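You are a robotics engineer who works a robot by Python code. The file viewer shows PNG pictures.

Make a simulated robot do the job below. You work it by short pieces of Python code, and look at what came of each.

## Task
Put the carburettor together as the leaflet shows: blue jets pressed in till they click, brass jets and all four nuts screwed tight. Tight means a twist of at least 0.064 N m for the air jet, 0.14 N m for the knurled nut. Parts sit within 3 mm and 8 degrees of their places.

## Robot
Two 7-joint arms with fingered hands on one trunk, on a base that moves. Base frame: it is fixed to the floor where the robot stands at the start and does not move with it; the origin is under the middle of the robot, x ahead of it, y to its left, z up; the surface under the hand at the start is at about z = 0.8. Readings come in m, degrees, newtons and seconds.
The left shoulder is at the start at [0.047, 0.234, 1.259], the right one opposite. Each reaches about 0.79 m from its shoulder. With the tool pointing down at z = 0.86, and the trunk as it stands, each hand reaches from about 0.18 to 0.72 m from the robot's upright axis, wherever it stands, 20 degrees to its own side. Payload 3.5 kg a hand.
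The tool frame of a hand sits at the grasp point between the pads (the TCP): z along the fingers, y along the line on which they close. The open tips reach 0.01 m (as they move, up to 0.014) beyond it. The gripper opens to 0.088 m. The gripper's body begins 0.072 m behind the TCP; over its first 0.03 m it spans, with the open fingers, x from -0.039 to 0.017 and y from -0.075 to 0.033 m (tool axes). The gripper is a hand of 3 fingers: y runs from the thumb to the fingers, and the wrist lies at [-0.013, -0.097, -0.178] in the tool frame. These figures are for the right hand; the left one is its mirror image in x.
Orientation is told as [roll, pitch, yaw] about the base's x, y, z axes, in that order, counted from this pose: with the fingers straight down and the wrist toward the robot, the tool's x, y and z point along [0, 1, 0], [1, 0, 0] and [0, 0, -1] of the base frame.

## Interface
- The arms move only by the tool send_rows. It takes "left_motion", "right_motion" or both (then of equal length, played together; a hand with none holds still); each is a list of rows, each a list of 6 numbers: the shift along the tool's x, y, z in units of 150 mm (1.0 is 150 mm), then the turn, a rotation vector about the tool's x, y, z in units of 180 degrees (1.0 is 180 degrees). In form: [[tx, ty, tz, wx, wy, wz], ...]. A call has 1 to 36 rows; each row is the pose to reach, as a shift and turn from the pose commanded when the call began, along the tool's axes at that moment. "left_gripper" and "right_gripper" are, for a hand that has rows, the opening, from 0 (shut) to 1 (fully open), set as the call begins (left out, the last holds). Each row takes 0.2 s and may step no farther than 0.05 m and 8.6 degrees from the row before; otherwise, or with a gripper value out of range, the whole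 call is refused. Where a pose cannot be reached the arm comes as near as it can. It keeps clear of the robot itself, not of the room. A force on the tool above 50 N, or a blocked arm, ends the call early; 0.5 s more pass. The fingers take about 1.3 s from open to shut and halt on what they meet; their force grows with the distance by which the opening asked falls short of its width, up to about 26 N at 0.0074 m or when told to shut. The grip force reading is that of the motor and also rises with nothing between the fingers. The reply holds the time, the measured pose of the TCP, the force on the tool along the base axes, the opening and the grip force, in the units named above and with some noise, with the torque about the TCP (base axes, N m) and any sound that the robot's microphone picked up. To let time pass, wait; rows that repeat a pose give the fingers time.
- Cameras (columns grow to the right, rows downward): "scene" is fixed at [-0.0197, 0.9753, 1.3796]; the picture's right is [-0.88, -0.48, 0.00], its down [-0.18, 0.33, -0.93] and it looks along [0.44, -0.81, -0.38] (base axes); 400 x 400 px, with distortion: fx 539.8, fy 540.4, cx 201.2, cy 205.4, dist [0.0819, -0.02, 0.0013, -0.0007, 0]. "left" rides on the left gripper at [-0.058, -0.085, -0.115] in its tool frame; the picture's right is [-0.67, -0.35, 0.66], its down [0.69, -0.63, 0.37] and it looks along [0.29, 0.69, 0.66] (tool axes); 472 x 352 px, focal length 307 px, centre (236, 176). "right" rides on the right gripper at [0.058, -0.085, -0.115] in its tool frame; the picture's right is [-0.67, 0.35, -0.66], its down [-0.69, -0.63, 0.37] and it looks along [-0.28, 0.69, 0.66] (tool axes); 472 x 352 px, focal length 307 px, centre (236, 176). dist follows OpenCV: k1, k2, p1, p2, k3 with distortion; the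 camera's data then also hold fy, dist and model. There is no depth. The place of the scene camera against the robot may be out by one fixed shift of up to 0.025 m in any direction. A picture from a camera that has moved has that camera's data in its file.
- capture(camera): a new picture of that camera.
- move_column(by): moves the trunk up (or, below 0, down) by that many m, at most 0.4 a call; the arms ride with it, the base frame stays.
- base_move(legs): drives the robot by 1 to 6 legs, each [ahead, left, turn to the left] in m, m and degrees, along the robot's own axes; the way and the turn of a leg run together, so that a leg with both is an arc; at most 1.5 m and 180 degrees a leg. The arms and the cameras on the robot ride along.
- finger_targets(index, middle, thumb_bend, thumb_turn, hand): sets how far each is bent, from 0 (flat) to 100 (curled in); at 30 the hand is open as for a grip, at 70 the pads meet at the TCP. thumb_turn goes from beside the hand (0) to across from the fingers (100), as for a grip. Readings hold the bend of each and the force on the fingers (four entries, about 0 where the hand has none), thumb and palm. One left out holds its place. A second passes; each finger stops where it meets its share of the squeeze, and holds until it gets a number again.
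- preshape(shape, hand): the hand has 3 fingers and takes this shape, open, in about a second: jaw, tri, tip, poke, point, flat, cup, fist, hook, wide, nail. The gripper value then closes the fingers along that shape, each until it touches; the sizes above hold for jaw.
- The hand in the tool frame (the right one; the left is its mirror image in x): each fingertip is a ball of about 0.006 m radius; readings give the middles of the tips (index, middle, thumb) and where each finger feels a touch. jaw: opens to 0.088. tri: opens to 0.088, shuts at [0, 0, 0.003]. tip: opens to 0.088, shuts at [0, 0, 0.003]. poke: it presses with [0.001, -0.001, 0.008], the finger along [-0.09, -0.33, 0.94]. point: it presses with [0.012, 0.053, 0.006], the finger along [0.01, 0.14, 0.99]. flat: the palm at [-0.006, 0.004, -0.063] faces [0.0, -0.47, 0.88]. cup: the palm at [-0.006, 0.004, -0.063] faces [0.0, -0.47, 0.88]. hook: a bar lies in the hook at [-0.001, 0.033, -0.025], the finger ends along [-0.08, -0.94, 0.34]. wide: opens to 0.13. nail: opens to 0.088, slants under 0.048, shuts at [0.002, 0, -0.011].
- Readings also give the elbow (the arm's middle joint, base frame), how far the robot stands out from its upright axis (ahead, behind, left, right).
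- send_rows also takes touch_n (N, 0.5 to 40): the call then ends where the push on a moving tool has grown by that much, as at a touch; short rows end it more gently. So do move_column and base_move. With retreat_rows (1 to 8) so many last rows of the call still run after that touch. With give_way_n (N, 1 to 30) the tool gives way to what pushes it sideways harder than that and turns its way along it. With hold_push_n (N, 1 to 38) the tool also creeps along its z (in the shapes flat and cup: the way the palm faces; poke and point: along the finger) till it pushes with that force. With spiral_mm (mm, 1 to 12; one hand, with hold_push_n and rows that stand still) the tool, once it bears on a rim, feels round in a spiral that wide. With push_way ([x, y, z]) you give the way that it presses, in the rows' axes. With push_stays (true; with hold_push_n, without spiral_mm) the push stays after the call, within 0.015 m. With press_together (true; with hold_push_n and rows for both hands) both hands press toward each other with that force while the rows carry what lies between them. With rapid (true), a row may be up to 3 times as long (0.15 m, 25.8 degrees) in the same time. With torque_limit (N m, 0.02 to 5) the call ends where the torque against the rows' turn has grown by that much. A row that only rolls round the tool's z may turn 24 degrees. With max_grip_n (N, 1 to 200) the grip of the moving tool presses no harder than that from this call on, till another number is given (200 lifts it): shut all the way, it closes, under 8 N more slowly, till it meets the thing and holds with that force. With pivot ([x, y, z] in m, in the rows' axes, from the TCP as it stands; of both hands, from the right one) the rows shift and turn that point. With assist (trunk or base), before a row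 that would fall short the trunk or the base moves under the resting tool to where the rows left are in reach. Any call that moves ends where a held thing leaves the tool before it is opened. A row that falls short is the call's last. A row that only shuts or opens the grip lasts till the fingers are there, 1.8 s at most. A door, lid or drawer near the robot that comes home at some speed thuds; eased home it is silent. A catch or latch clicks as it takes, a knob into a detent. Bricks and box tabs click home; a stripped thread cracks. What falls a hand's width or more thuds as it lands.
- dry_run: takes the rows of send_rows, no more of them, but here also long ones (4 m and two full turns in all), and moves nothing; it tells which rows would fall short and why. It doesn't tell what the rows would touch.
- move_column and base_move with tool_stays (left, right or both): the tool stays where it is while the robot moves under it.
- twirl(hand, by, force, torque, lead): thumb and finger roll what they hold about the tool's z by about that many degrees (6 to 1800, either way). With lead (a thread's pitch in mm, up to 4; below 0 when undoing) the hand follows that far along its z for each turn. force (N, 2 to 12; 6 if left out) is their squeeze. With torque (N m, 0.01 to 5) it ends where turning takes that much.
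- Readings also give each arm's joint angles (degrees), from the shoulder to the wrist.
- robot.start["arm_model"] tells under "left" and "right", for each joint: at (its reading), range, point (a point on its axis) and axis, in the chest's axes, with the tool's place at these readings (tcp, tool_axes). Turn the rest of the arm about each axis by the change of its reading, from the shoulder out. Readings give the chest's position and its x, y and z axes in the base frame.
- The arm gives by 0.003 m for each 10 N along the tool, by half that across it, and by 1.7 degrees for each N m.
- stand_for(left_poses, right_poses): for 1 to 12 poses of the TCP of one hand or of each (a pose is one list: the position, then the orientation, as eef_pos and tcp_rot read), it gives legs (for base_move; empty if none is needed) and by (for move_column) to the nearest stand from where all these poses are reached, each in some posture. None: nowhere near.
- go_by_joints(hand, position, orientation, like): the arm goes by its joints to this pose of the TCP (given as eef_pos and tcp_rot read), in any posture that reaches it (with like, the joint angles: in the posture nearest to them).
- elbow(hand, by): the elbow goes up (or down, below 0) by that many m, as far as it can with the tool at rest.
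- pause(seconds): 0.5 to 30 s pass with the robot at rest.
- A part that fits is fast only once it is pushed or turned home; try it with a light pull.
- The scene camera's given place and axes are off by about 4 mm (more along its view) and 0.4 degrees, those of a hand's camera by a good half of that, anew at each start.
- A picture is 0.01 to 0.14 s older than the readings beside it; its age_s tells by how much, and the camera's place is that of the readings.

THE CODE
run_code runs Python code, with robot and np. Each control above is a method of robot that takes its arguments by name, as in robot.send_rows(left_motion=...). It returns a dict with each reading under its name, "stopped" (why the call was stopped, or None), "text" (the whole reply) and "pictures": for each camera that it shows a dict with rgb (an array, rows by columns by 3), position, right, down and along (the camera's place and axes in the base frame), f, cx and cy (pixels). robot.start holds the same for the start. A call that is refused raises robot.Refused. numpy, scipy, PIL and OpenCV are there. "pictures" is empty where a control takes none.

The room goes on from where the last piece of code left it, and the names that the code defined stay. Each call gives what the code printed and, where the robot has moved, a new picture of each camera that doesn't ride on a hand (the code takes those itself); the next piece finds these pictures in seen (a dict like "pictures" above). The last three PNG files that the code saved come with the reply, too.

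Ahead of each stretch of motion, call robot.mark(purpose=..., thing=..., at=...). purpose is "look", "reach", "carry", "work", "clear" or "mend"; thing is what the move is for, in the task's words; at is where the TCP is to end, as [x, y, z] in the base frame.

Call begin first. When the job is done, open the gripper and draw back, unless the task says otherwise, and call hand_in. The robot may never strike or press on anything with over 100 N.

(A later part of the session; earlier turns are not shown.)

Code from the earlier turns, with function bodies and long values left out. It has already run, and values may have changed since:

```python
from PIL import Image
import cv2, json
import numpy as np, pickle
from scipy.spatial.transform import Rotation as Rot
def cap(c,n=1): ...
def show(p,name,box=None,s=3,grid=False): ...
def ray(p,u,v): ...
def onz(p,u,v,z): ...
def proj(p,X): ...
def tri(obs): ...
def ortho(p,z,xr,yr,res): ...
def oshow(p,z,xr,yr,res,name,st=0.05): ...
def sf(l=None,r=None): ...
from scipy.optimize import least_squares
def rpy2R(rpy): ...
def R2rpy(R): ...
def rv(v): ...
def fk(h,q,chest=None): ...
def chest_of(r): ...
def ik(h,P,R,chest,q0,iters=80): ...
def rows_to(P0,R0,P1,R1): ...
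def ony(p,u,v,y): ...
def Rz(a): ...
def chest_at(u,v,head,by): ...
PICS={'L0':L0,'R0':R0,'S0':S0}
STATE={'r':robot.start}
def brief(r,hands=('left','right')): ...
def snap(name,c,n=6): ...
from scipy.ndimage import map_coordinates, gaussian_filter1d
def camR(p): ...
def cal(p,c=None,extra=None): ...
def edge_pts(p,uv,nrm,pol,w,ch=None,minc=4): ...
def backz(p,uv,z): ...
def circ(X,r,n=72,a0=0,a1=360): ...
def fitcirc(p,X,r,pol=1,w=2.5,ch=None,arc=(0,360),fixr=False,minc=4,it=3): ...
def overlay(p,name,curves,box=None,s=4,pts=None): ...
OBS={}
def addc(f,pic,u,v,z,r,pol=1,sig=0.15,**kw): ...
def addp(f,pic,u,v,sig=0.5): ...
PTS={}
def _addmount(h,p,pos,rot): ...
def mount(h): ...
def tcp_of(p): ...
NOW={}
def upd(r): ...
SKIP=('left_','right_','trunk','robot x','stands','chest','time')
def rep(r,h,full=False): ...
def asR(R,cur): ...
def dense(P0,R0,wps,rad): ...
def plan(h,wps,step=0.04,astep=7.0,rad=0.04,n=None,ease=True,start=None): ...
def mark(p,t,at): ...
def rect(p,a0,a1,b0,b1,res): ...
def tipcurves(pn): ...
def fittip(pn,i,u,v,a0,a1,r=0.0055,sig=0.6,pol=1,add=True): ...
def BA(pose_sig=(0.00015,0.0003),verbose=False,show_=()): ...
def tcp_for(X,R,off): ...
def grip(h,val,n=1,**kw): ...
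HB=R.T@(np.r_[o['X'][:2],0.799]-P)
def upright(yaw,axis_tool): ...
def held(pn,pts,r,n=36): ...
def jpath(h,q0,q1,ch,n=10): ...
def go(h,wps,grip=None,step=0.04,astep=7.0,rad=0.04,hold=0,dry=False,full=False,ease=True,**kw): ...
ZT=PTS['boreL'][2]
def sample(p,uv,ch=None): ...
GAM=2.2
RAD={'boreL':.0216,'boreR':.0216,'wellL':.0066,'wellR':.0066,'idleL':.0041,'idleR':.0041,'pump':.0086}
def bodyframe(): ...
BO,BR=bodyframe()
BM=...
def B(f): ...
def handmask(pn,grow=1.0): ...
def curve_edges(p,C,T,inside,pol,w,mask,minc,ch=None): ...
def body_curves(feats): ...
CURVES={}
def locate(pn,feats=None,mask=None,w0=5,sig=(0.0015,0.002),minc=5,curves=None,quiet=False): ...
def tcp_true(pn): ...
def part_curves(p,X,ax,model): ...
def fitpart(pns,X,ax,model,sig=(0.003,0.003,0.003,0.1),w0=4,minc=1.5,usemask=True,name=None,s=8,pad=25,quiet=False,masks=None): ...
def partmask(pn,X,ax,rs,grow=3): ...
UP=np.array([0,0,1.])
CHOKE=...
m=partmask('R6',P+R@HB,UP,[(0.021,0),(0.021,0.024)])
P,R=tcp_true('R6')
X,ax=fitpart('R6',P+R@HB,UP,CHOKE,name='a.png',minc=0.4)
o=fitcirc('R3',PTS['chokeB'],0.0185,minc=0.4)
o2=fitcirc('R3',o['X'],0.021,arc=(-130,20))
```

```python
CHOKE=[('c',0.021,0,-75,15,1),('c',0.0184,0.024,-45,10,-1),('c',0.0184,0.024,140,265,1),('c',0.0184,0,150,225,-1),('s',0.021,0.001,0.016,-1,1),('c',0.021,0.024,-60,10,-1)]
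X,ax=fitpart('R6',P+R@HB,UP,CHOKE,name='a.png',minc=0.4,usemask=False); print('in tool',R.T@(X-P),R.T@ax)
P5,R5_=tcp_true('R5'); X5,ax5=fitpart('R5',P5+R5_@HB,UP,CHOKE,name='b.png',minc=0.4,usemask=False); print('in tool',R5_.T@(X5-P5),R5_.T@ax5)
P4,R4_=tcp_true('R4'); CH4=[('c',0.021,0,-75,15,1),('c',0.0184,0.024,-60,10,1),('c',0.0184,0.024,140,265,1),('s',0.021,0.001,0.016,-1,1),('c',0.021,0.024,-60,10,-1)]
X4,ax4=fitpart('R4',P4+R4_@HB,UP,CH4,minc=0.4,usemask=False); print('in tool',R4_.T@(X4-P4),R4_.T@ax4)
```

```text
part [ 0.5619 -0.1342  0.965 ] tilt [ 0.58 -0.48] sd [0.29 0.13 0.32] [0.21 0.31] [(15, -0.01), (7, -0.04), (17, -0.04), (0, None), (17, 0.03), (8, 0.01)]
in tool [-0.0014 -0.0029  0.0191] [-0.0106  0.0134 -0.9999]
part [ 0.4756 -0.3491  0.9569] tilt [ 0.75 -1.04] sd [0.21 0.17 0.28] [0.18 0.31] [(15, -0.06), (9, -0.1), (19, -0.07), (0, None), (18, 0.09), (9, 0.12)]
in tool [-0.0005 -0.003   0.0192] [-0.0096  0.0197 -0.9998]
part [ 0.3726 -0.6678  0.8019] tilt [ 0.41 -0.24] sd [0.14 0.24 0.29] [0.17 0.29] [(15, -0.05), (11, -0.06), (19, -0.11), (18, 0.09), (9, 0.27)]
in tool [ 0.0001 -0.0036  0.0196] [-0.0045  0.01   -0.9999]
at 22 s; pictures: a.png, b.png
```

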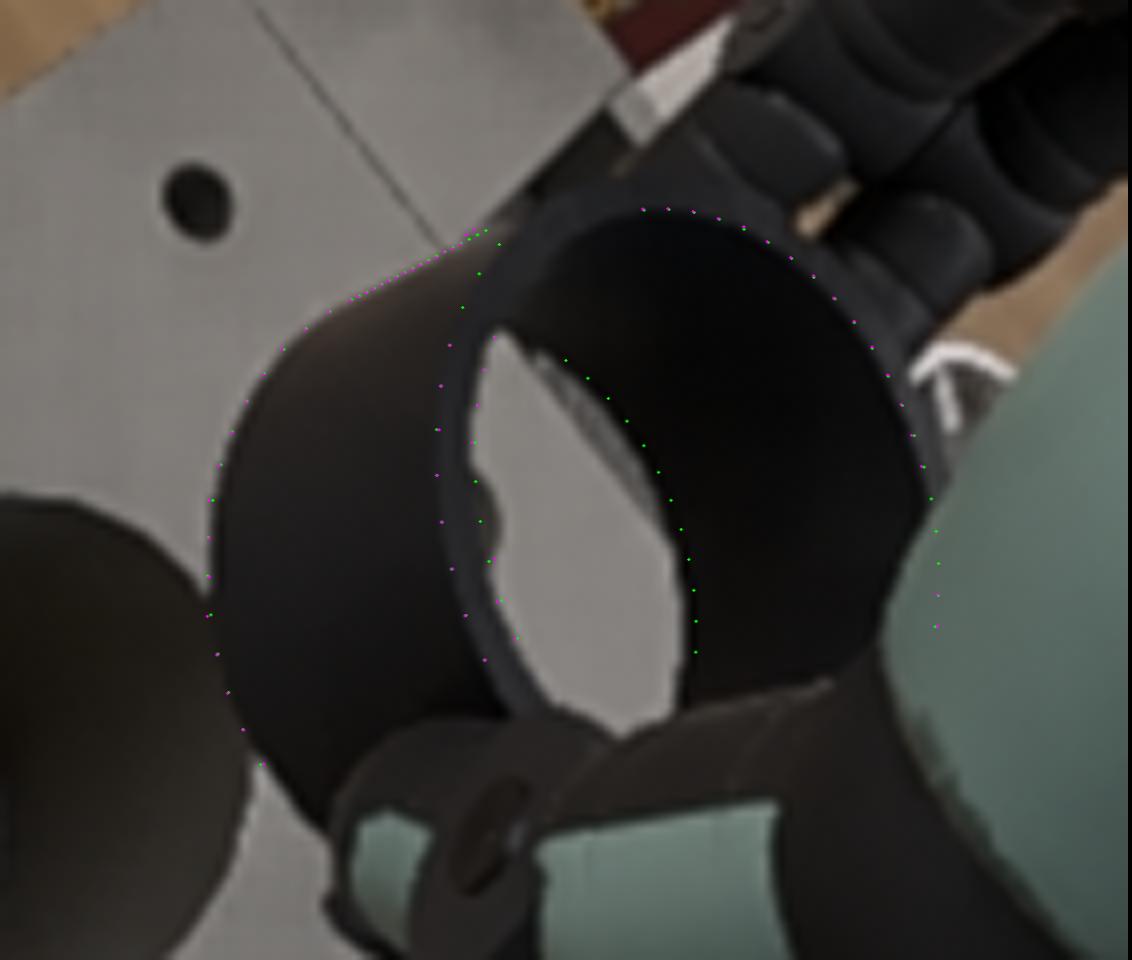

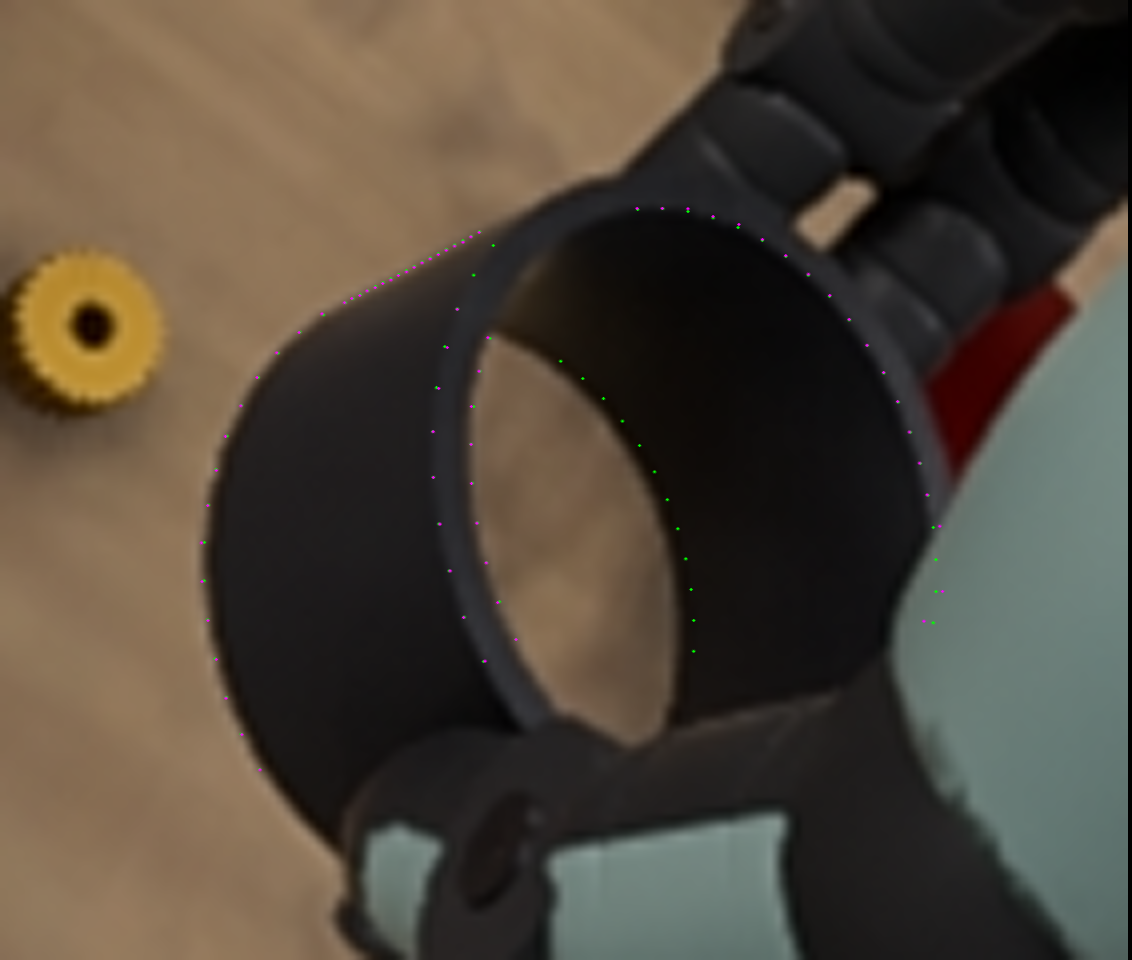

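```python
VAR={'left':[0.0007**2,0.002**2],'right':[0.0002**2,0.0005**2]}
NOW['right']=(np.array([0.565,-0.132,0.985]),rpy2R([0,0,0]))
NOW['left']=(np.array([0.7905,0.0495,1.090]),rpy2R([0,0,-14.05]))
MEAS={}
def upd(r,new=None,reset=()):
    """new: commanded poses after the call; reset: hands whose command is not known"""
    STATE['r']=r
    for h in ['left','right']:
        moved=h in reset or (new and h in new)
        if not moved: continue
        p=robot.capture(camera=h)['pictures'][h]; p['cam']=h
        _addmount(h,p,r[h+'_eef_pos'],r[h+'_tcp_rot']); Pc,Rc=tcp_of(p); Rr=rpy2R(r[h+'_tcp_rot'])
        Pm=(Pc+np.array(r[h+'_eef_pos']))/2; Rm=Rot.from_matrix([Rc,Rr]).mean().as_matrix(); MEAS[h]=(Pm,Rm)
        if h in reset: NOW[h]=(Pm,Rm); VAR[h]=[0.0006**2,0.002**2]; continue
        P,R=new[h]; d=np.linalg.norm(P-NOW[h][0]); vp,vr=VAR[h]; vp+=0.0001**2+d*d*vr; vr+=0.0003**2
        if np.linalg.norm(Pm-P)>0.004 and np.linalg.norm(r[h+'_contact_force'])<3:
            print('   !! off command by',np.round(Pm-P,4)); P,R=Pm,Rm; vp,vr=0.0006**2,0.002**2
        elif np.linalg.norm(r[h+'_contact_force'])<2.5:
            k=vp/(vp+0.0008**2); P=P+k*(Pm-P); vp*=1-k
            k=vr/(vr+0.003**2); R=rv(k*Rot.from_matrix(Rm@R.T).as_rotvec())@R; vr*=1-k
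        NOW[h]=(P,R); VAR[h]=[vp,vr]
    return r
def rep(r,h,full=False):
    P,R=NOW[h]; Pm=MEAS.get(h,NOW[h])[0]
    print(f"t {r['time']} stop {r['stopped']} | {h} cmd {np.round(P,4)} rpy {np.round(R2rpy(R),1)} meas-cmd {np.round((Pm-P)*1e3,1)} F {r[h+'_contact_force']} M {r[h+'_moment']} open {r[h+'_opening']} gf {r[h+'_gripper_force']} ff {r[h+'_finger forces']}")
    if full: print('   q',np.round(r[h+'_joint angles']),'elbow',r[h+'_elbow'],'tips',r[h+'_fingertips'],'bend',r[h+'_bend'])
    for l in r['text'].split('\n'):
        if (not l.startswith(SKIP) and 'joints allow' not in l) or l.startswith((h+'_touch',h+'_mean')): print('   >',l)
def send(h,rows,grip=None,full=False,check=True,**kw):
    if check:
        t=robot.dry_run(**{h+'_motion':rows})['text']
        if 'every row is in reach' not in t: raise RuntimeError(t)
    a={h+'_motion':rows}
    if grip is not None: a[h+'_gripper']=float(grip)
    r=robot.send_rows(**a,**kw); P,R=NOW[h]; w=np.array(rows[-1])
    if r['stopped'] or 'hold_push_n' in kw or 'give_way_n' in kw or 'out of reach' in r['text'] or 'assist' in kw: upd(r,reset=[h])
    else: upd(r,{h:(P+R@w[:3]*0.15,R@rv(w[3:]*np.pi))})
    rep(r,h,full); return r
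def go(h,wps,grip=None,step=0.04,astep=7.0,rad=0.04,hold=0,dry=False,full=False,ease=True,**kw):
    rows=plan(h,wps,step,astep,rad,ease=ease); rows+= [rows[-1]]*hold
    if dry: t=robot.dry_run(**{h+'_motion':rows})['text']; print(len(rows),t.split('\n')[0]); return t
    return send(h,rows,grip,full,**kw)
def rel(h,ds,**kw):
    P,R=NOW[h]; ds=np.atleast_2d(ds); return go(h,[(P+d,R) for d in ds],**kw)
def grip(h,val,n=1,**kw): return send(h,[[0.]*6]*n,val,True,False,**kw)
HB=R.T@(X+[0.0004,-0.0003,-0.0006]-P); print(HB)
d=B('boreL')+[0,0,0.004]-(P+R@HB); print(d)
mark('carry','black choke tube',NOW['right'][0]+d-[0,0,0.014])
r=rel('right',d,step=0.025)
snap('R7','right')
P,R=tcp_of(PICS['R7']); m=partmask('R7',P+R@HB,UP,[(0.021,0),(0.021,0.024)])
locate('R7',mask=m); P,R=tcp_true('R7'); print(P-NOW['right'][0]); print('bottom - bore',P+R@HB-B('boreL'))
overlay('R7','a.png',[c[1] for c in body_curves(list(RAD))]+[circ(P+R@HB,0.021,36)],s=3,pts=PICS['R7']['edges'])
```

```text
[-0.0017 -0.0025  0.0197]
[ 0.      0.0002 -0.0611]
t 23.4 stop None | right cmd [ 0.565  -0.1318  0.9238] rpy [0. 0. 0.] meas-cmd [ 0.5 -0.1 -1.3] F [0.3, 0.2, -0.1] M [0.0, -0.03, 0.01] open 0.0338 gf 10.2 ff [5.2, 3.3, 0.0, 0.0, 7.9, 0.1]
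   > right_touch: [[0.004, 0.0171, 0.0031], [-0.0094, 0.0171, 0.0026], [-0.0001, -0.0221, 0.0015]]
R7 cam adj mm [-0.03 -1.08  0.96] deg [-0.02 -0.11  0.1 ] {'boreL': (13, 0.15), 'boreR': (22, 0.19), 'idleL': (30, 0.09), 'idleR': (30, 0.06), 'pump': (17, 0.15)}
[-0.0003 -0.0015 -0.0012]
bottom - bore [-0.0001 -0.0008  0.0035]
at 23 s; pictures: scene, a.png
```

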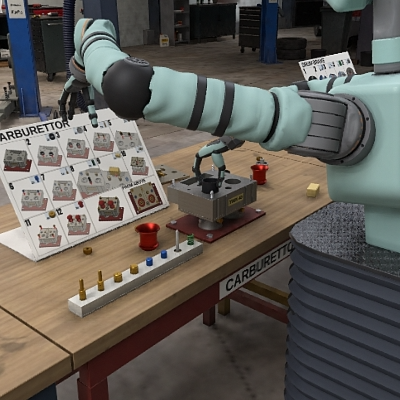

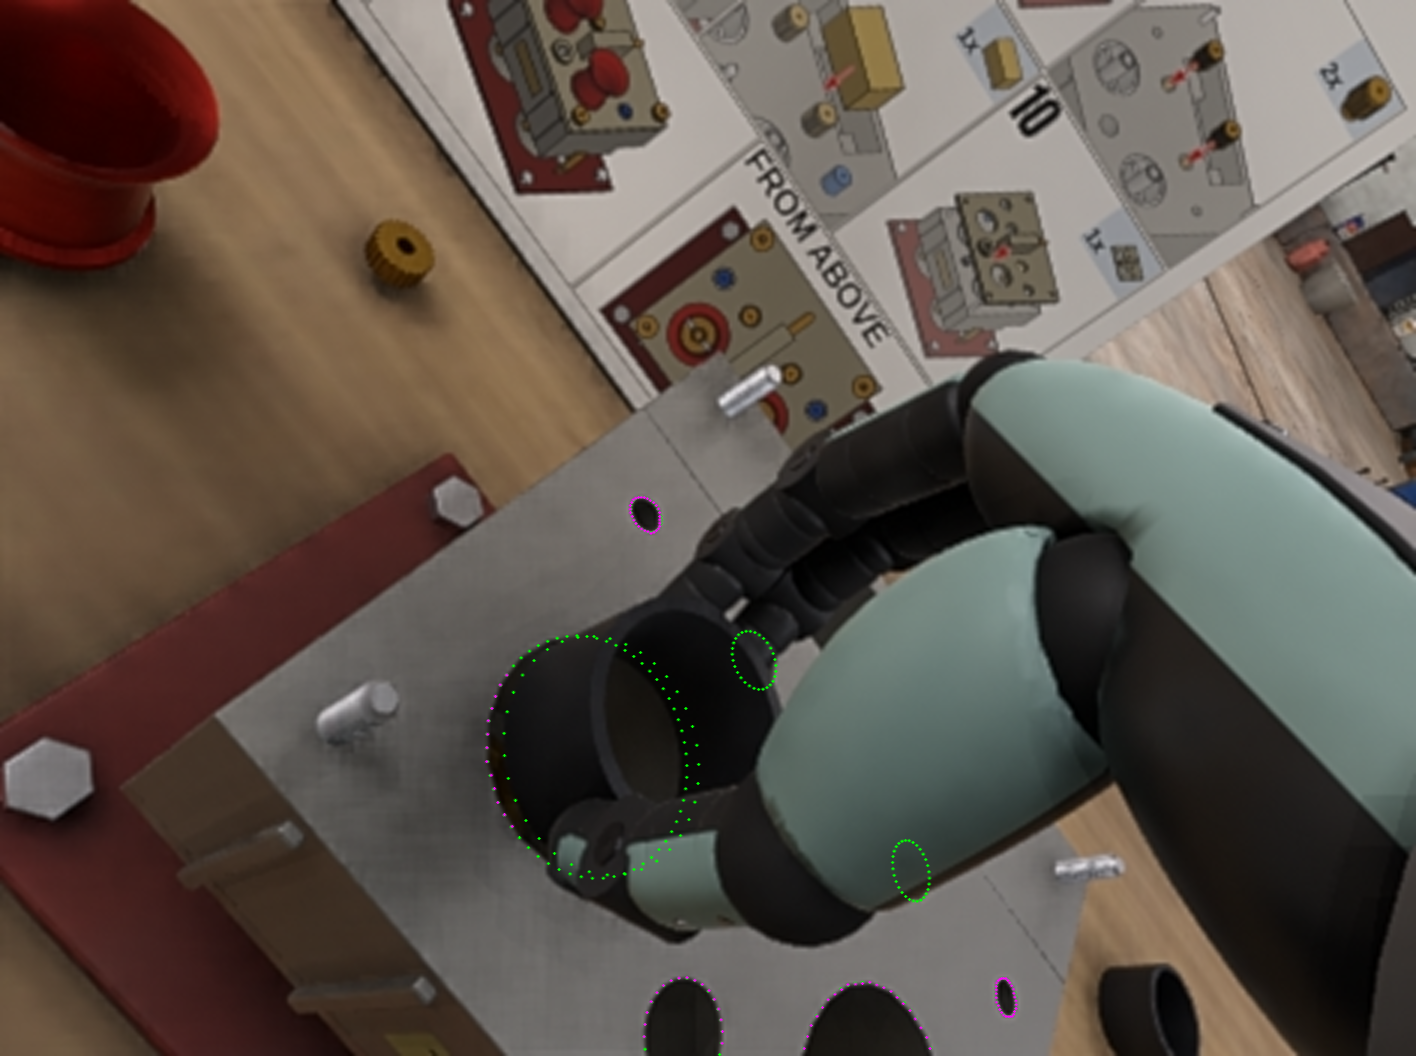

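```python
P,R=NOW['right']
mark('carry','black choke tube',P+[0,0.0008,-0.0135])
r=go('right',[(P+[0.0001,0.0008,-0.0015],R),(P+[0.0001,0.0008,-0.0135],R)],step=0.004,rad=0.0005,touch_n=3,hold=1)
snap('R8','right',3); show(PICS['R8'],'a.png',(130,160,300,330),5)
```

```text
t 25.0 stop None | right cmd [ 0.5652 -0.131   0.9102] rpy [ 0.  0. -0.] meas-cmd [ 0.5 -0.3 -0.8] F [-0.3, 0.5, -0.3] M [0.03, 0.0, 0.01] open 0.0338 gf 10.2 ff [4.9, 3.5, 0.1, 0.0, 8.1, 0.1]
   > right_touch: [[0.0037, 0.0169, 0.0034], [-0.0093, 0.017, 0.003], [-0.0011, -0.0223, 0.0024]]
at 25 s; pictures: scene, a.png
```

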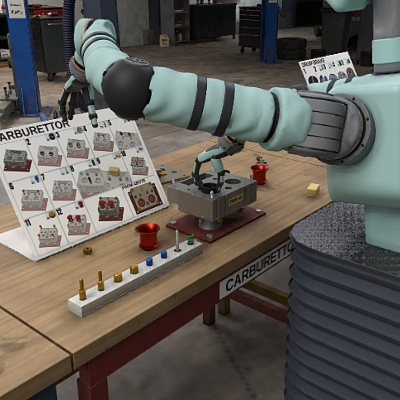

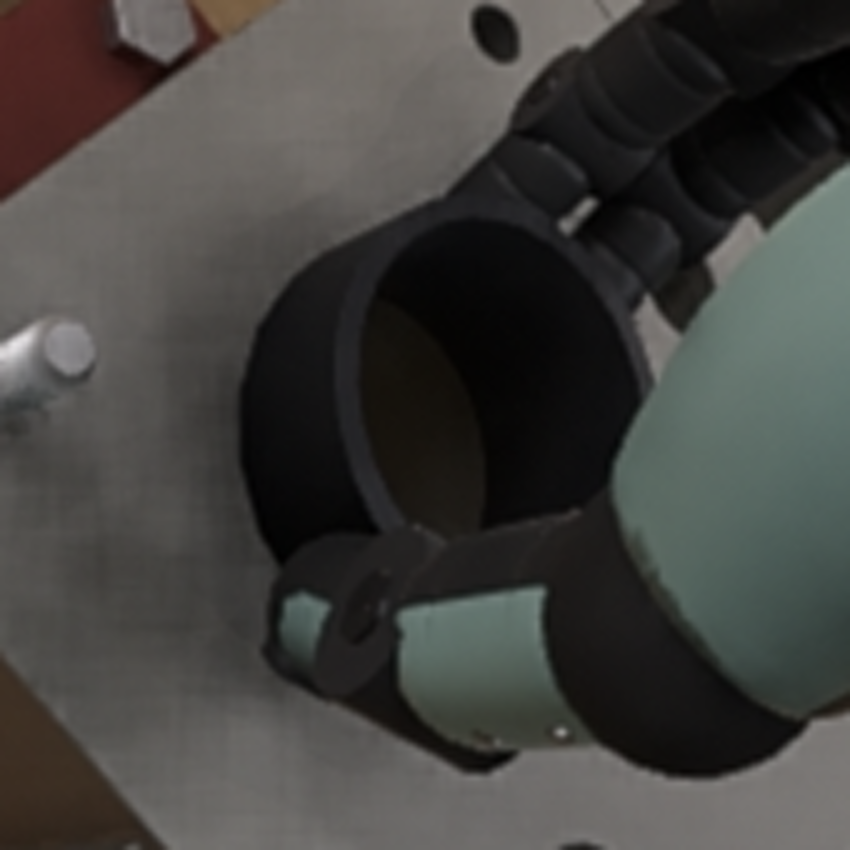

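```python
mark('clear','black choke tube',NOW['right'][0])
r=grip('right',0.66)
snap('R9','right',3); show(PICS['R9'],'a.png',(130,160,300,330),5)
```

```text
t 26.4 stop None | right cmd [ 0.5652 -0.1311  0.9102] rpy [ 0.  0. -0.] meas-cmd [ 0.4 -0.4 -0.5] F [0.8, 0.5, 0.0] M [-0.04, -0.01, 0.0] open 0.0564 gf 0.1 ff [0.1, 0.0, 0.0, 0.0, 0.1, 0.0]
   q [  84.   21.  -72.  109.   78. -115.  126.] elbow [0.4409, -0.4304, 1.0761] tips [[0.0056, 0.0341, 0.0032], [-0.0091, 0.0355, 0.0027], [-0.0004, -0.0366, 0.0033]] bend [45.0, 44.0, 44.0, 99.0]
   > right_mean force: [-0.02, -0.08, -0.33]
at 26 s; pictures: scene, a.png
```

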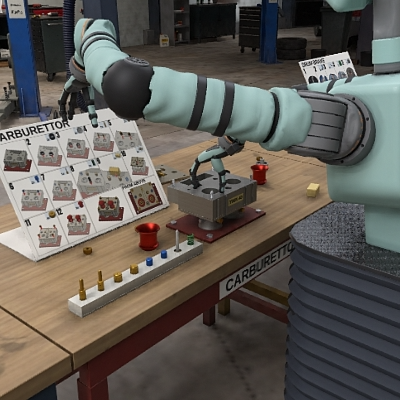

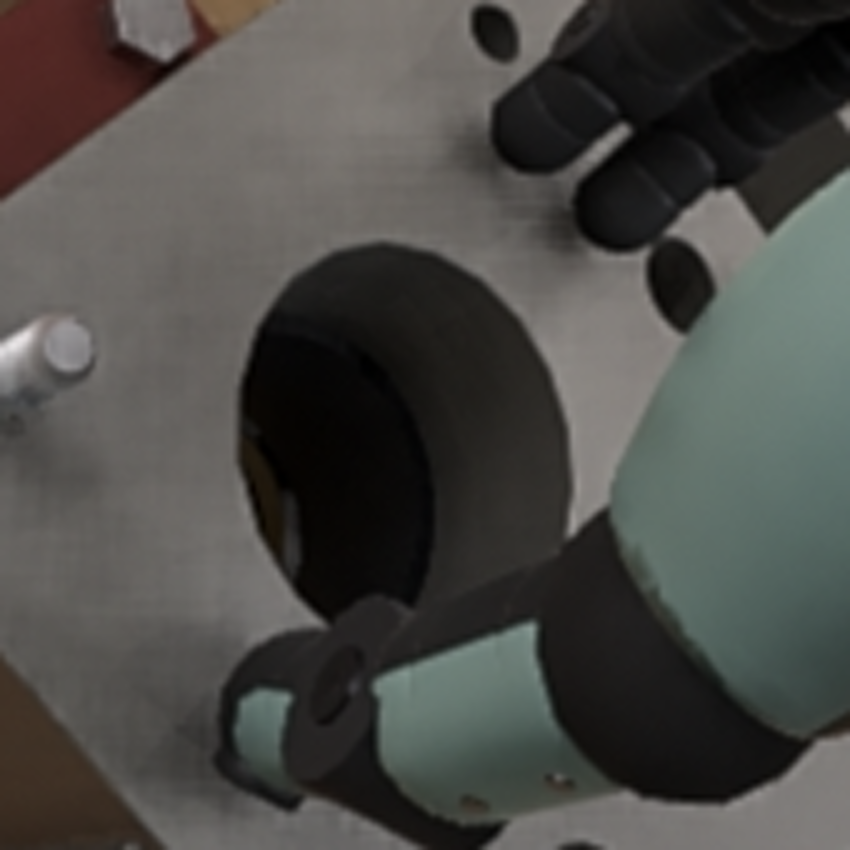

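```python
def depth_of(pn,X,r,z0,z1,pol,arc=(130,230),minc=0.1):
    p=cal(pn); best=[]
    for z in np.arange(z0,z1,0.0002):
        C,T,ins,_,_=part_curves(p,np.array([X[0],X[1],z]),UP,[('c',r,0,*arc,pol)])[0]
        uv=proj(p,C); n=uv-proj(p,ins); n/=np.linalg.norm(n,axis=1)[:,None]
        best.append((pol*np.median(sample(p,uv+0.7*n)-sample(p,uv-0.7*n)),z))
    return max(best)
locate('R9')
print('seat',depth_of('R6',B('boreL'),0.0216,0.84,0.87,-1)[1]-BO[2],'choke top',depth_of('R9',B('boreL'),0.021,0.86,0.89,1)[1]-BO[2])
cA=PTS['chokeA']; P,R=NOW['right']
G=tcp_for(cA-[0,0,0.006],-15,[-0.0012,-0.001,0.003])
mark('reach','black choke tube',G)
r=go('right',[(P+[0,0,0.05],0),([0.68,-0.42,0.945],-15),(G+[0,0,0.04],-15)],rad=[0.03,0.05],full=True)
snap('R10','right')
CHT=[('c',0.021,0,-75,30,1),('c',0.0184,0.024,-60,30,1),('c',0.0184,0.024,120,280,1),('s',0.021,0.001,0.016,-1,1),('c',0.021,0.024,130,250,1)]
X,ax=fitpart('R10',[cA[0],cA[1],0.8013],UP,CHT,sig=(0.003,0.003,0.0008,0.002),name='a.png',minc=0.4,w0=5)
```

```text
R9 cam adj mm [0.71 0.36 1.53] deg [-0.03 -0.08  0.1 ] {'boreL': (43, 0.16), 'boreR': (20, 0.16), 'wellL': (9, 0.08), 'wellR': (12, 0.15), 'idleL': (27, 0.08), 'idleR': (30, 0.07), 'pump': (16, 0.14)}
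seat -0.05074146909269728 choke top -0.024541469092697943
t 30.2 stop None | right cmd [ 0.6985 -0.4727  0.8627] rpy [ -0.   0. -15.] meas-cmd [-0.1 -0.2  0.9] F [0.1, 0.2, 0.7] M [0.01, -0.06, 0.02] open 0.0572 gf 0.0 ff [0.0, 0.0, 0.0, 0.0, 0.1, 0.1]
   q [ 64.  52. -55.  87.  66. -77.  76.] elbow [0.3438, -0.5889, 1.0569] tips [[0.0056, 0.0341, 0.0032], [-0.0091, 0.0355, 0.0027], [-0.0004, -0.0366, 0.0033]] bend [44.0, 44.0, 44.0, 99.0]
part [ 0.6947 -0.4739  0.8012] tilt [ 0.03 -0.01] sd [0.13 0.11 0.23] [0.1  0.11] [(17, -0.07), (15, 0.03), (26, -0.12), (18, 0.11), (20, 0.07)]
at 30 s; pictures: scene, a.png
```

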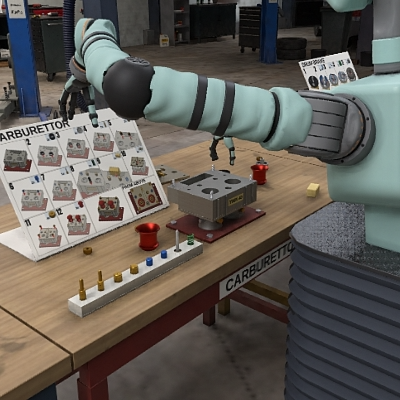

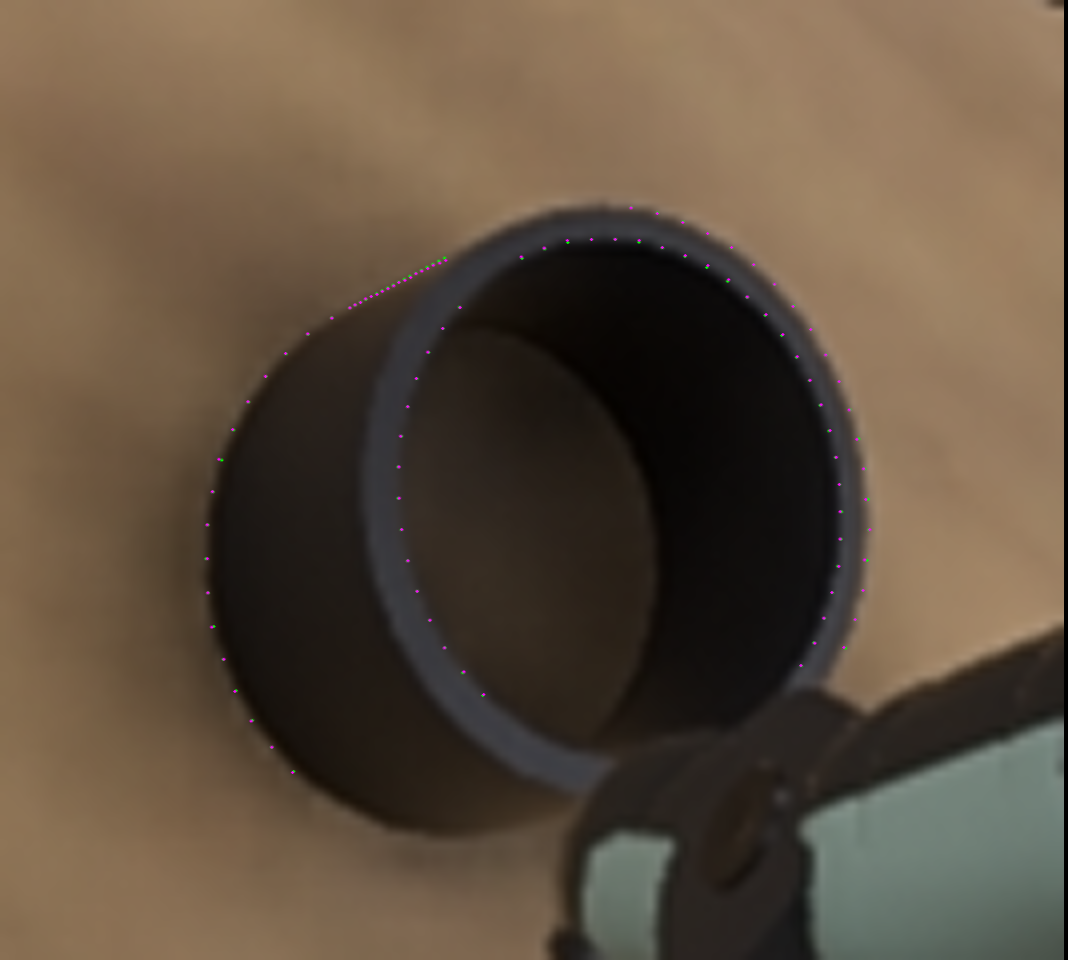

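```python
def delta_to(pn,X,off):
    P,R=tcp_true(pn); return np.array(X)-(P+R@np.array(off))
d=delta_to('R10',X+[0,0,0.024-0.0055],[-0.0012,-0.001,0.003]); print(d)
mark('reach','black choke tube',NOW['right'][0]+d)
r=rel('right',[[d[0],d[1],d[2]*0.5],d],step=0.025,rad=0.01)
r=grip('right',0,max_grip_n=10)
HB=np.array([-0.0015,-0.002,0.0215]); P,R=NOW['right']
T=tcp_for(B('boreR')+[0,0,0.008],0,HB)
mark('carry','black choke tube',T-[0,0,0.019])
r=go('right',[(P+[0,0,0.13],-15),(T+[0,0,0.04],0),(T,0)],rad=[0.05,0.03],full=True)
snap('R11','right')
P,R=tcp_of(PICS['R11']); m=partmask('R11',P+R@HB,UP,[(0.021,0),(0.021,0.024)])
locate('R11',mask=m); P,R=tcp_true('R11')
CHH=[('c',0.021,0,-80,-55,1),('c',0.0184,0.024,-45,10,0),('c',0.0184,0.024,140,265,1),('s',0.021,0.001,0.016,-1,1),('c',0.021,0.024,-60,10,-1),('c',0.021,0,-50,15,1)]
X,ax=fitpart('R11',P+R@HB,UP,CHH,name='a.png',minc=0.3,usemask=False); print('in tool',R.T@(X-P),R.T@ax,'to bore',X-B('boreR'))
overlay('R11','b.png',[c[1] for c in body_curves(list(RAD))],s=3,pts=PICS['R11']['edges'])
```

```text
[-0.0016  0.0008 -0.0405]
t 31.1 stop None | right cmd [ 0.6969 -0.4715  0.8223] rpy [ -0.   0. -15.] meas-cmd [-0.1  2.1 -0. ] F [0.9, 0.6, -0.2] M [-0.02, -0.02, 0.02] open 0.0572 gf 0.0 ff [0.1, 0.1, 0.0, 0.0, 0.0, 0.0]
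t 33.0 stop None | right cmd [ 0.6969 -0.4712  0.8223] rpy [ -0.   0. -15.] meas-cmd [0.2 1.8 0.3] F [-0.3, 0.2, 0.2] M [0.02, -0.05, 0.0] open 0.0329 gf 9.5 ff [5.5, 3.6, 0.0, 0.0, 8.6, 0.0]
   q [ 61.  49. -56.  84.  60. -73.  75.] elbow [0.3404, -0.5829, 1.0371] tips [[0.005, 0.0211, 0.0031], [-0.0092, 0.0228, 0.0041], [-0.0001, -0.0253, 0.0033]] bend [56.0, 55.0, 54.0, 100.0]
   > right_mean force: [-0.14, 0.02, -0.13]
   > right_touch: [[0.003, 0.0175, 0.0036], [-0.0084, 0.0195, 0.0041], [0.0, -0.0213, 0.0027]]
t 36.5 stop None | right cmd [ 0.5453 -0.2207  0.9286] rpy [ 0. -0.  0.] meas-cmd [-1.2  0.3 -0.9] F [-0.2, 0.2, -1.2] M [-0.01, -0.05, -0.01] open 0.0332 gf 10.0 ff [5.7, 3.7, 0.0, 0.0, 9.1, 0.0]
   q [  79.   38.  -68.  125.   81. -115.  124.] elbow [0.4093, -0.5194, 1.0865] tips [[0.005, 0.0211, 0.0031], [-0.0092, 0.0214, 0.0026], [0.001, -0.0257, 0.0026]] bend [57.0, 55.0, 55.0, 100.0]
   > right_touch: [[0.0044, 0.0181, 0.0036], [-0.0094, 0.0181, 0.0032], [0.0003, -0.0217, 0.0033]]
R11 cam adj mm [-0.01  0.33  0.98] deg [0.05 0.   0.1 ] {'boreL': (60, 0.23), 'boreR': (12, 0.09), 'wellL': (30, 0.11), 'wellR': (17, 0.05), 'idleL': (30, 0.07), 'pump': (30, 0.13)}
part [ 0.5409 -0.2235  0.9074] tilt [0.67 1.22] sd [0.34 0.17 0.37] [0.35 0.35] [(1, 0.92), (9, -0.03), (18, -0.02), (10, 0.03), (10, 0.04), (5, -0.08)]
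in tool [-0.0033 -0.0026  0.0211] [ 0.0232  0.0122 -0.9997] to bore [-0.0026 -0.0012  0.0081]
at 37 s; pictures: scene, a.png, b.png
```

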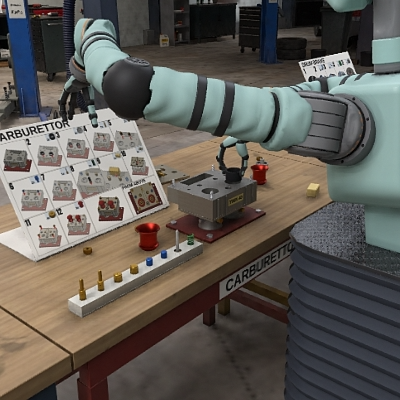

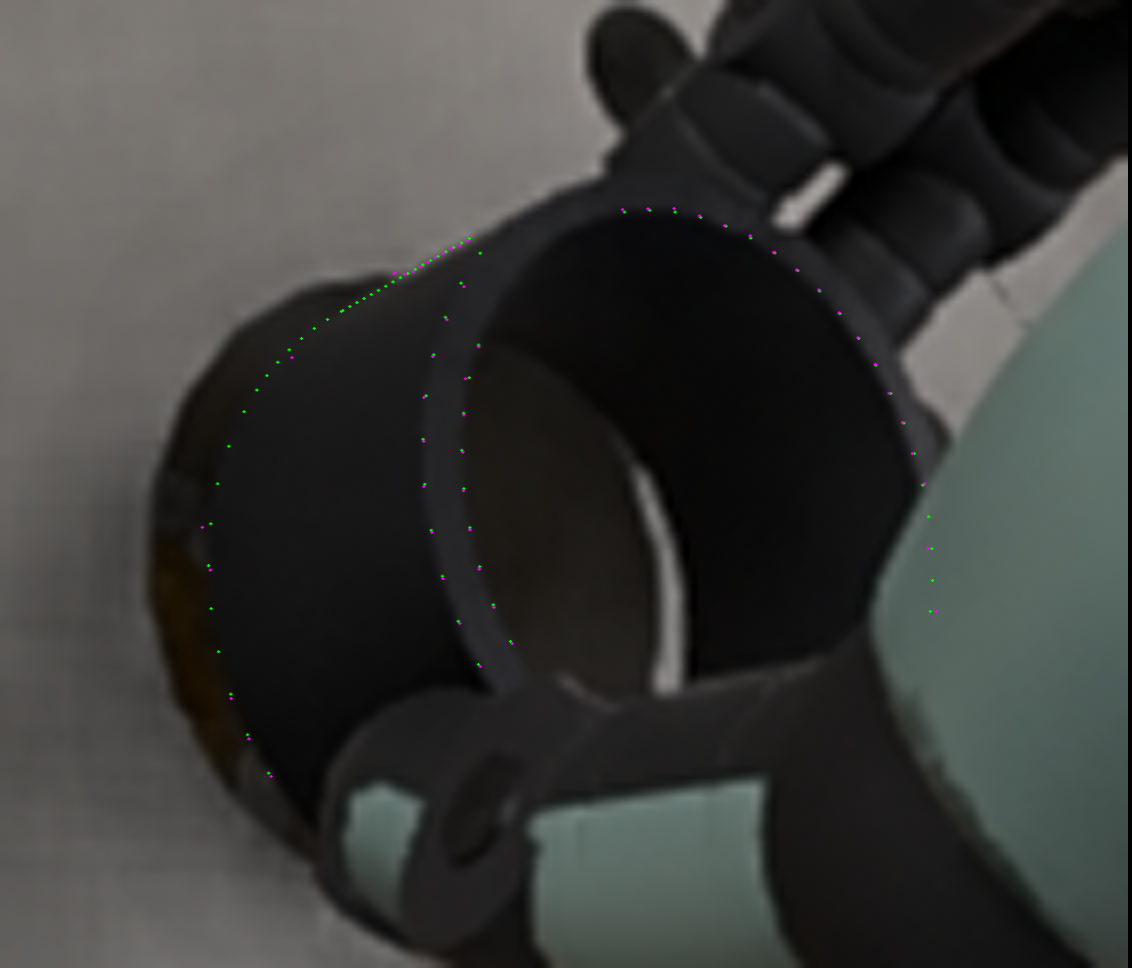

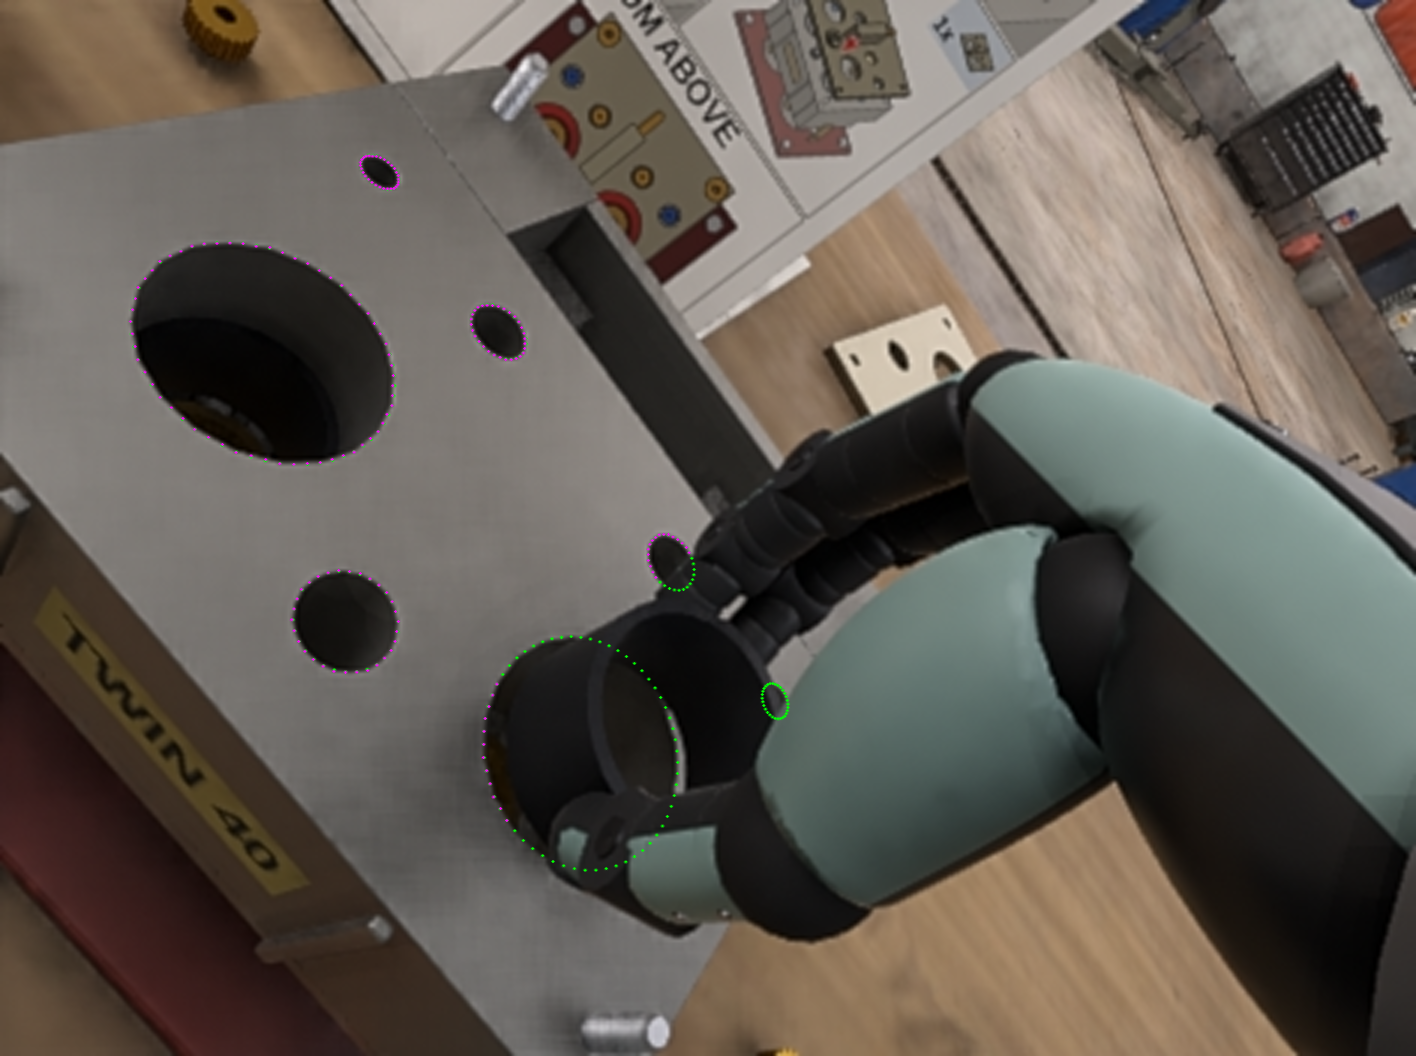

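```python
def aligned(h,pn,X,ax,target,turn=0):
    """commanded pose that takes the held point X (as seen in pn) to target, with ax made upright"""
    Pt,Rt=tcp_true(pn); Pc,Rc=NOW[h]; D=Rz(turn)@rv(np.cross(ax,UP)) if ax is not None else Rz(turn)
    return Pc+(np.array(target)+D@(Pt-X)-Pt),D@Rc
axc=ax-np.radians([0.3,-0.15,0]); Xc=X+[0.0003,-0.0002,-0.0005]
P1,R1=aligned('right','R11',Xc,axc,B('boreR')+[0,0,0.003]); print(P1-NOW['right'][0],R2rpy(R1))
mark('carry','black choke tube',P1-[0,0,0.014])
r=go('right',[(P1,R1),(P1-[0,0,0.0138],R1)],step=0.004,rad=0.001,touch_n=3,hold=1)
snap('R12','right',3); show(PICS['R12'],'a.png',(130,160,300,330),5)
```

```text
[ 0.0022  0.0009 -0.0045] [ 1.3732 -0.3809  0.0031]
t 38.0 stop stopped in row 5 (right hand): the force on the tool changed by as much as was asked; the commanded pose now lies on the row's line, as far along as the tool got | right cmd [ 0.5472 -0.2201  0.9226] rpy [ 1.3 -0.3  0.1] meas-cmd [0. 0. 0.] F [-1.1, 0.4, 0.3] M [0.05, 0.01, 0.0] open 0.0329 gf 9.9 ff [5.4, 3.3, 0.0, 0.1, 9.6, 0.0]
   > right_touch: [[0.0039, 0.0169, 0.0033], [-0.0093, 0.0176, 0.0035], [-0.0002, -0.0219, 0.0031]]
   > stopped in row 5 (right hand): the force on the tool changed by as much as was asked; the commanded pose now lies on the row's line, as far along as the tool got
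at 38 s; pictures: scene, a.png
```

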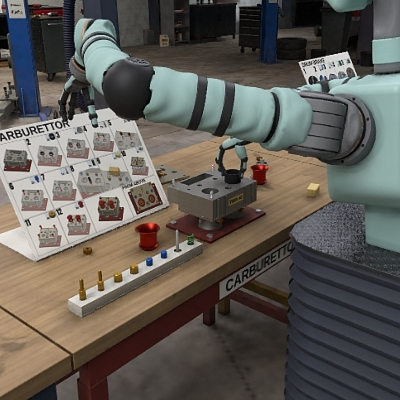

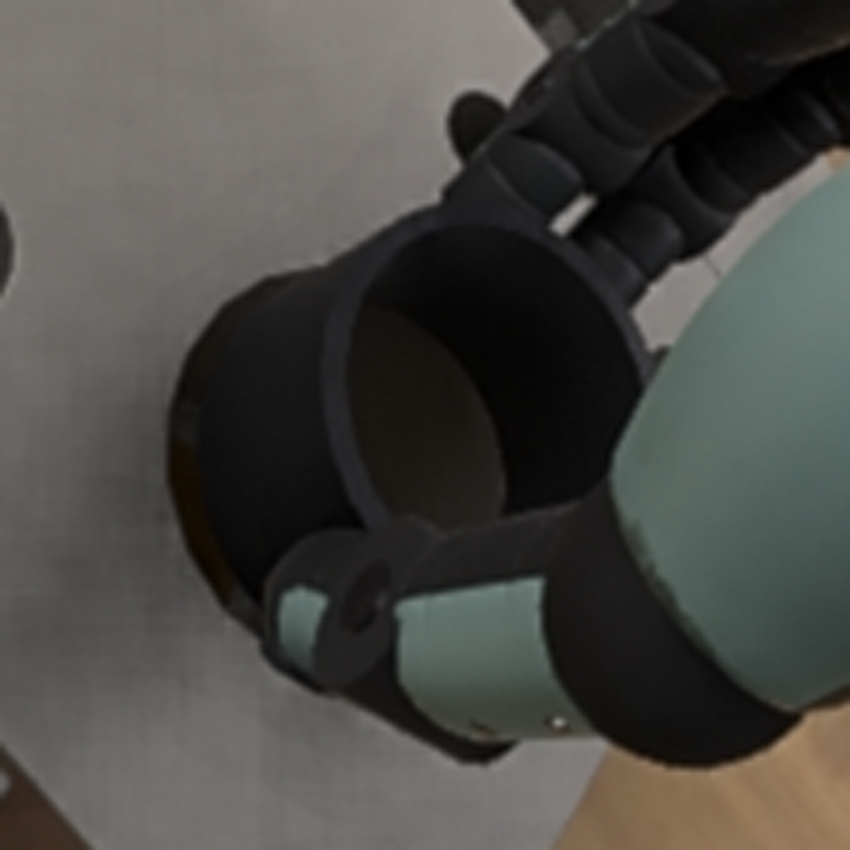

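```python
snap('R12','right',8)
P,R=tcp_of(PICS['R12']); HB=np.array([-0.0033,-0.0026,0.0211]); m=partmask('R12',P+R@HB,UP,[(0.021,0),(0.021,0.024)])
locate('R12',mask=m); P,R=tcp_true('R12'); print(P,R2rpy(R))
X,ax=fitpart('R12',P+R@HB,UP,CHH,name='a.png',minc=0.3,usemask=False); print('in tool',R.T@(X-P),R.T@ax,'to bore',X-B('boreR'))
print(tcp_true('R11')[0],R2rpy(tcp_true('R11')[1]))
print(STATE['r']['text'])
```

```text
R12 cam adj mm [ 0.4  -1.09 -0.35] deg [0.12 0.02 0.07] {'boreL': (60, 0.26), 'boreR': (17, 0.14), 'wellL': (30, 0.1), 'wellR': (14, 0.08), 'idleL': (30, 0.1), 'pump': (30, 0.16)}
[ 0.5471 -0.221   0.9222] [ 1.3326 -0.272   0.1707]
part [ 0.5443 -0.2244  0.9016] tilt [-0.74  2.16] sd [0.34 0.18 0.35] [0.38 0.39] [(0, None), (9, -0.16), (19, -0.02), (10, 0.08), (9, 0.21), (4, -0.14)]
in tool [-0.0039 -0.0029  0.0205] [ 0.0609 -0.008  -0.9981] to bore [ 0.0007 -0.0021  0.0022]
[ 0.5435 -0.2202  0.9285] [ 0.1117 -0.0242  0.2033]
time: 38.0
left_eef_pos: [0.7897, 0.0508, 1.0891]
left_tcp_rot: [-0.3, 0.1, -14.2]
left_contact_force: [-0.2, 0.4, 0.2]
left_moment: [-0.02, -0.02, -0.02]
left_opening: 0.0877
left_gripper_force: 0.1
left_shape: jaw
left_bend: [30.0, 30.0, 30.0, 97.0]
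left_finger forces: [0.0, 0.0, 0.0, 0.0, 0.0, 0.0]
left_fingertips: [[-0.0048, 0.0496, 0.002], [0.0089, 0.0501, 0.0034], [-0.0004, -0.0496, 0.0008]]
left_joint angles: [95.6, 76.0, -70.0, 88.1, 105.0, -79.2, 57.3]
left_elbow: [0.479, 0.2695, 1.2213]
right_eef_pos: [0.5478, -0.22, 0.9225]
right_tcp_rot: [1.3, -0.3, 0.0]
right_contact_force: [-1.1, 0.4, 0.3]
right_moment: [0.05, 0.01, 0.0]
right_opening: 0.0329
right_gripper_force: 9.9
right_shape: jaw
right_bend: [57.0, 56.0, 53.0, 100.0]
right_finger forces: [5.4, 3.3, 0.0, 0.1, 9.6, 0.0]
right_fingertips: [[0.0056, 0.0197, 0.0025], [-0.0092, 0.0214, 0.0026], [0.0002, -0.0259, 0.0027]]
right_touch: [[0.0039, 0.0169, 0.0033], [-0.0093, 0.0176, 0.0035], [-0.0002, -0.0219, 0.0031]]
right_joint angles: [77.5, 38.5, -67.5, 124.3, 77.8, -112.5, 122.3]
right_elbow: [0.4064, -0.5224, 1.078]
right joints allow a turn about the tool's z of: [30.0, -170.0]
trunk travel left (down, up): [-0.216, 0.239]
robot x, y, heading: [0.1267, -0.1248, -11.4]
stands out: [0.68, 0.253, 0.528, 0.387]
chest position: [0.1433, -0.1275, 1.1385]
chest axes: [[0.9678, -0.1991, -0.1539], [0.2014, 0.9795, -0.0009], [0.1509, -0.0301, 0.9881]]
stopped in row 5 (right hand): the force on the tool changed by as much as was asked; the commanded pose now lies on the row's line, as far along as the tool got
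at 38 s; pictures: a.png
```

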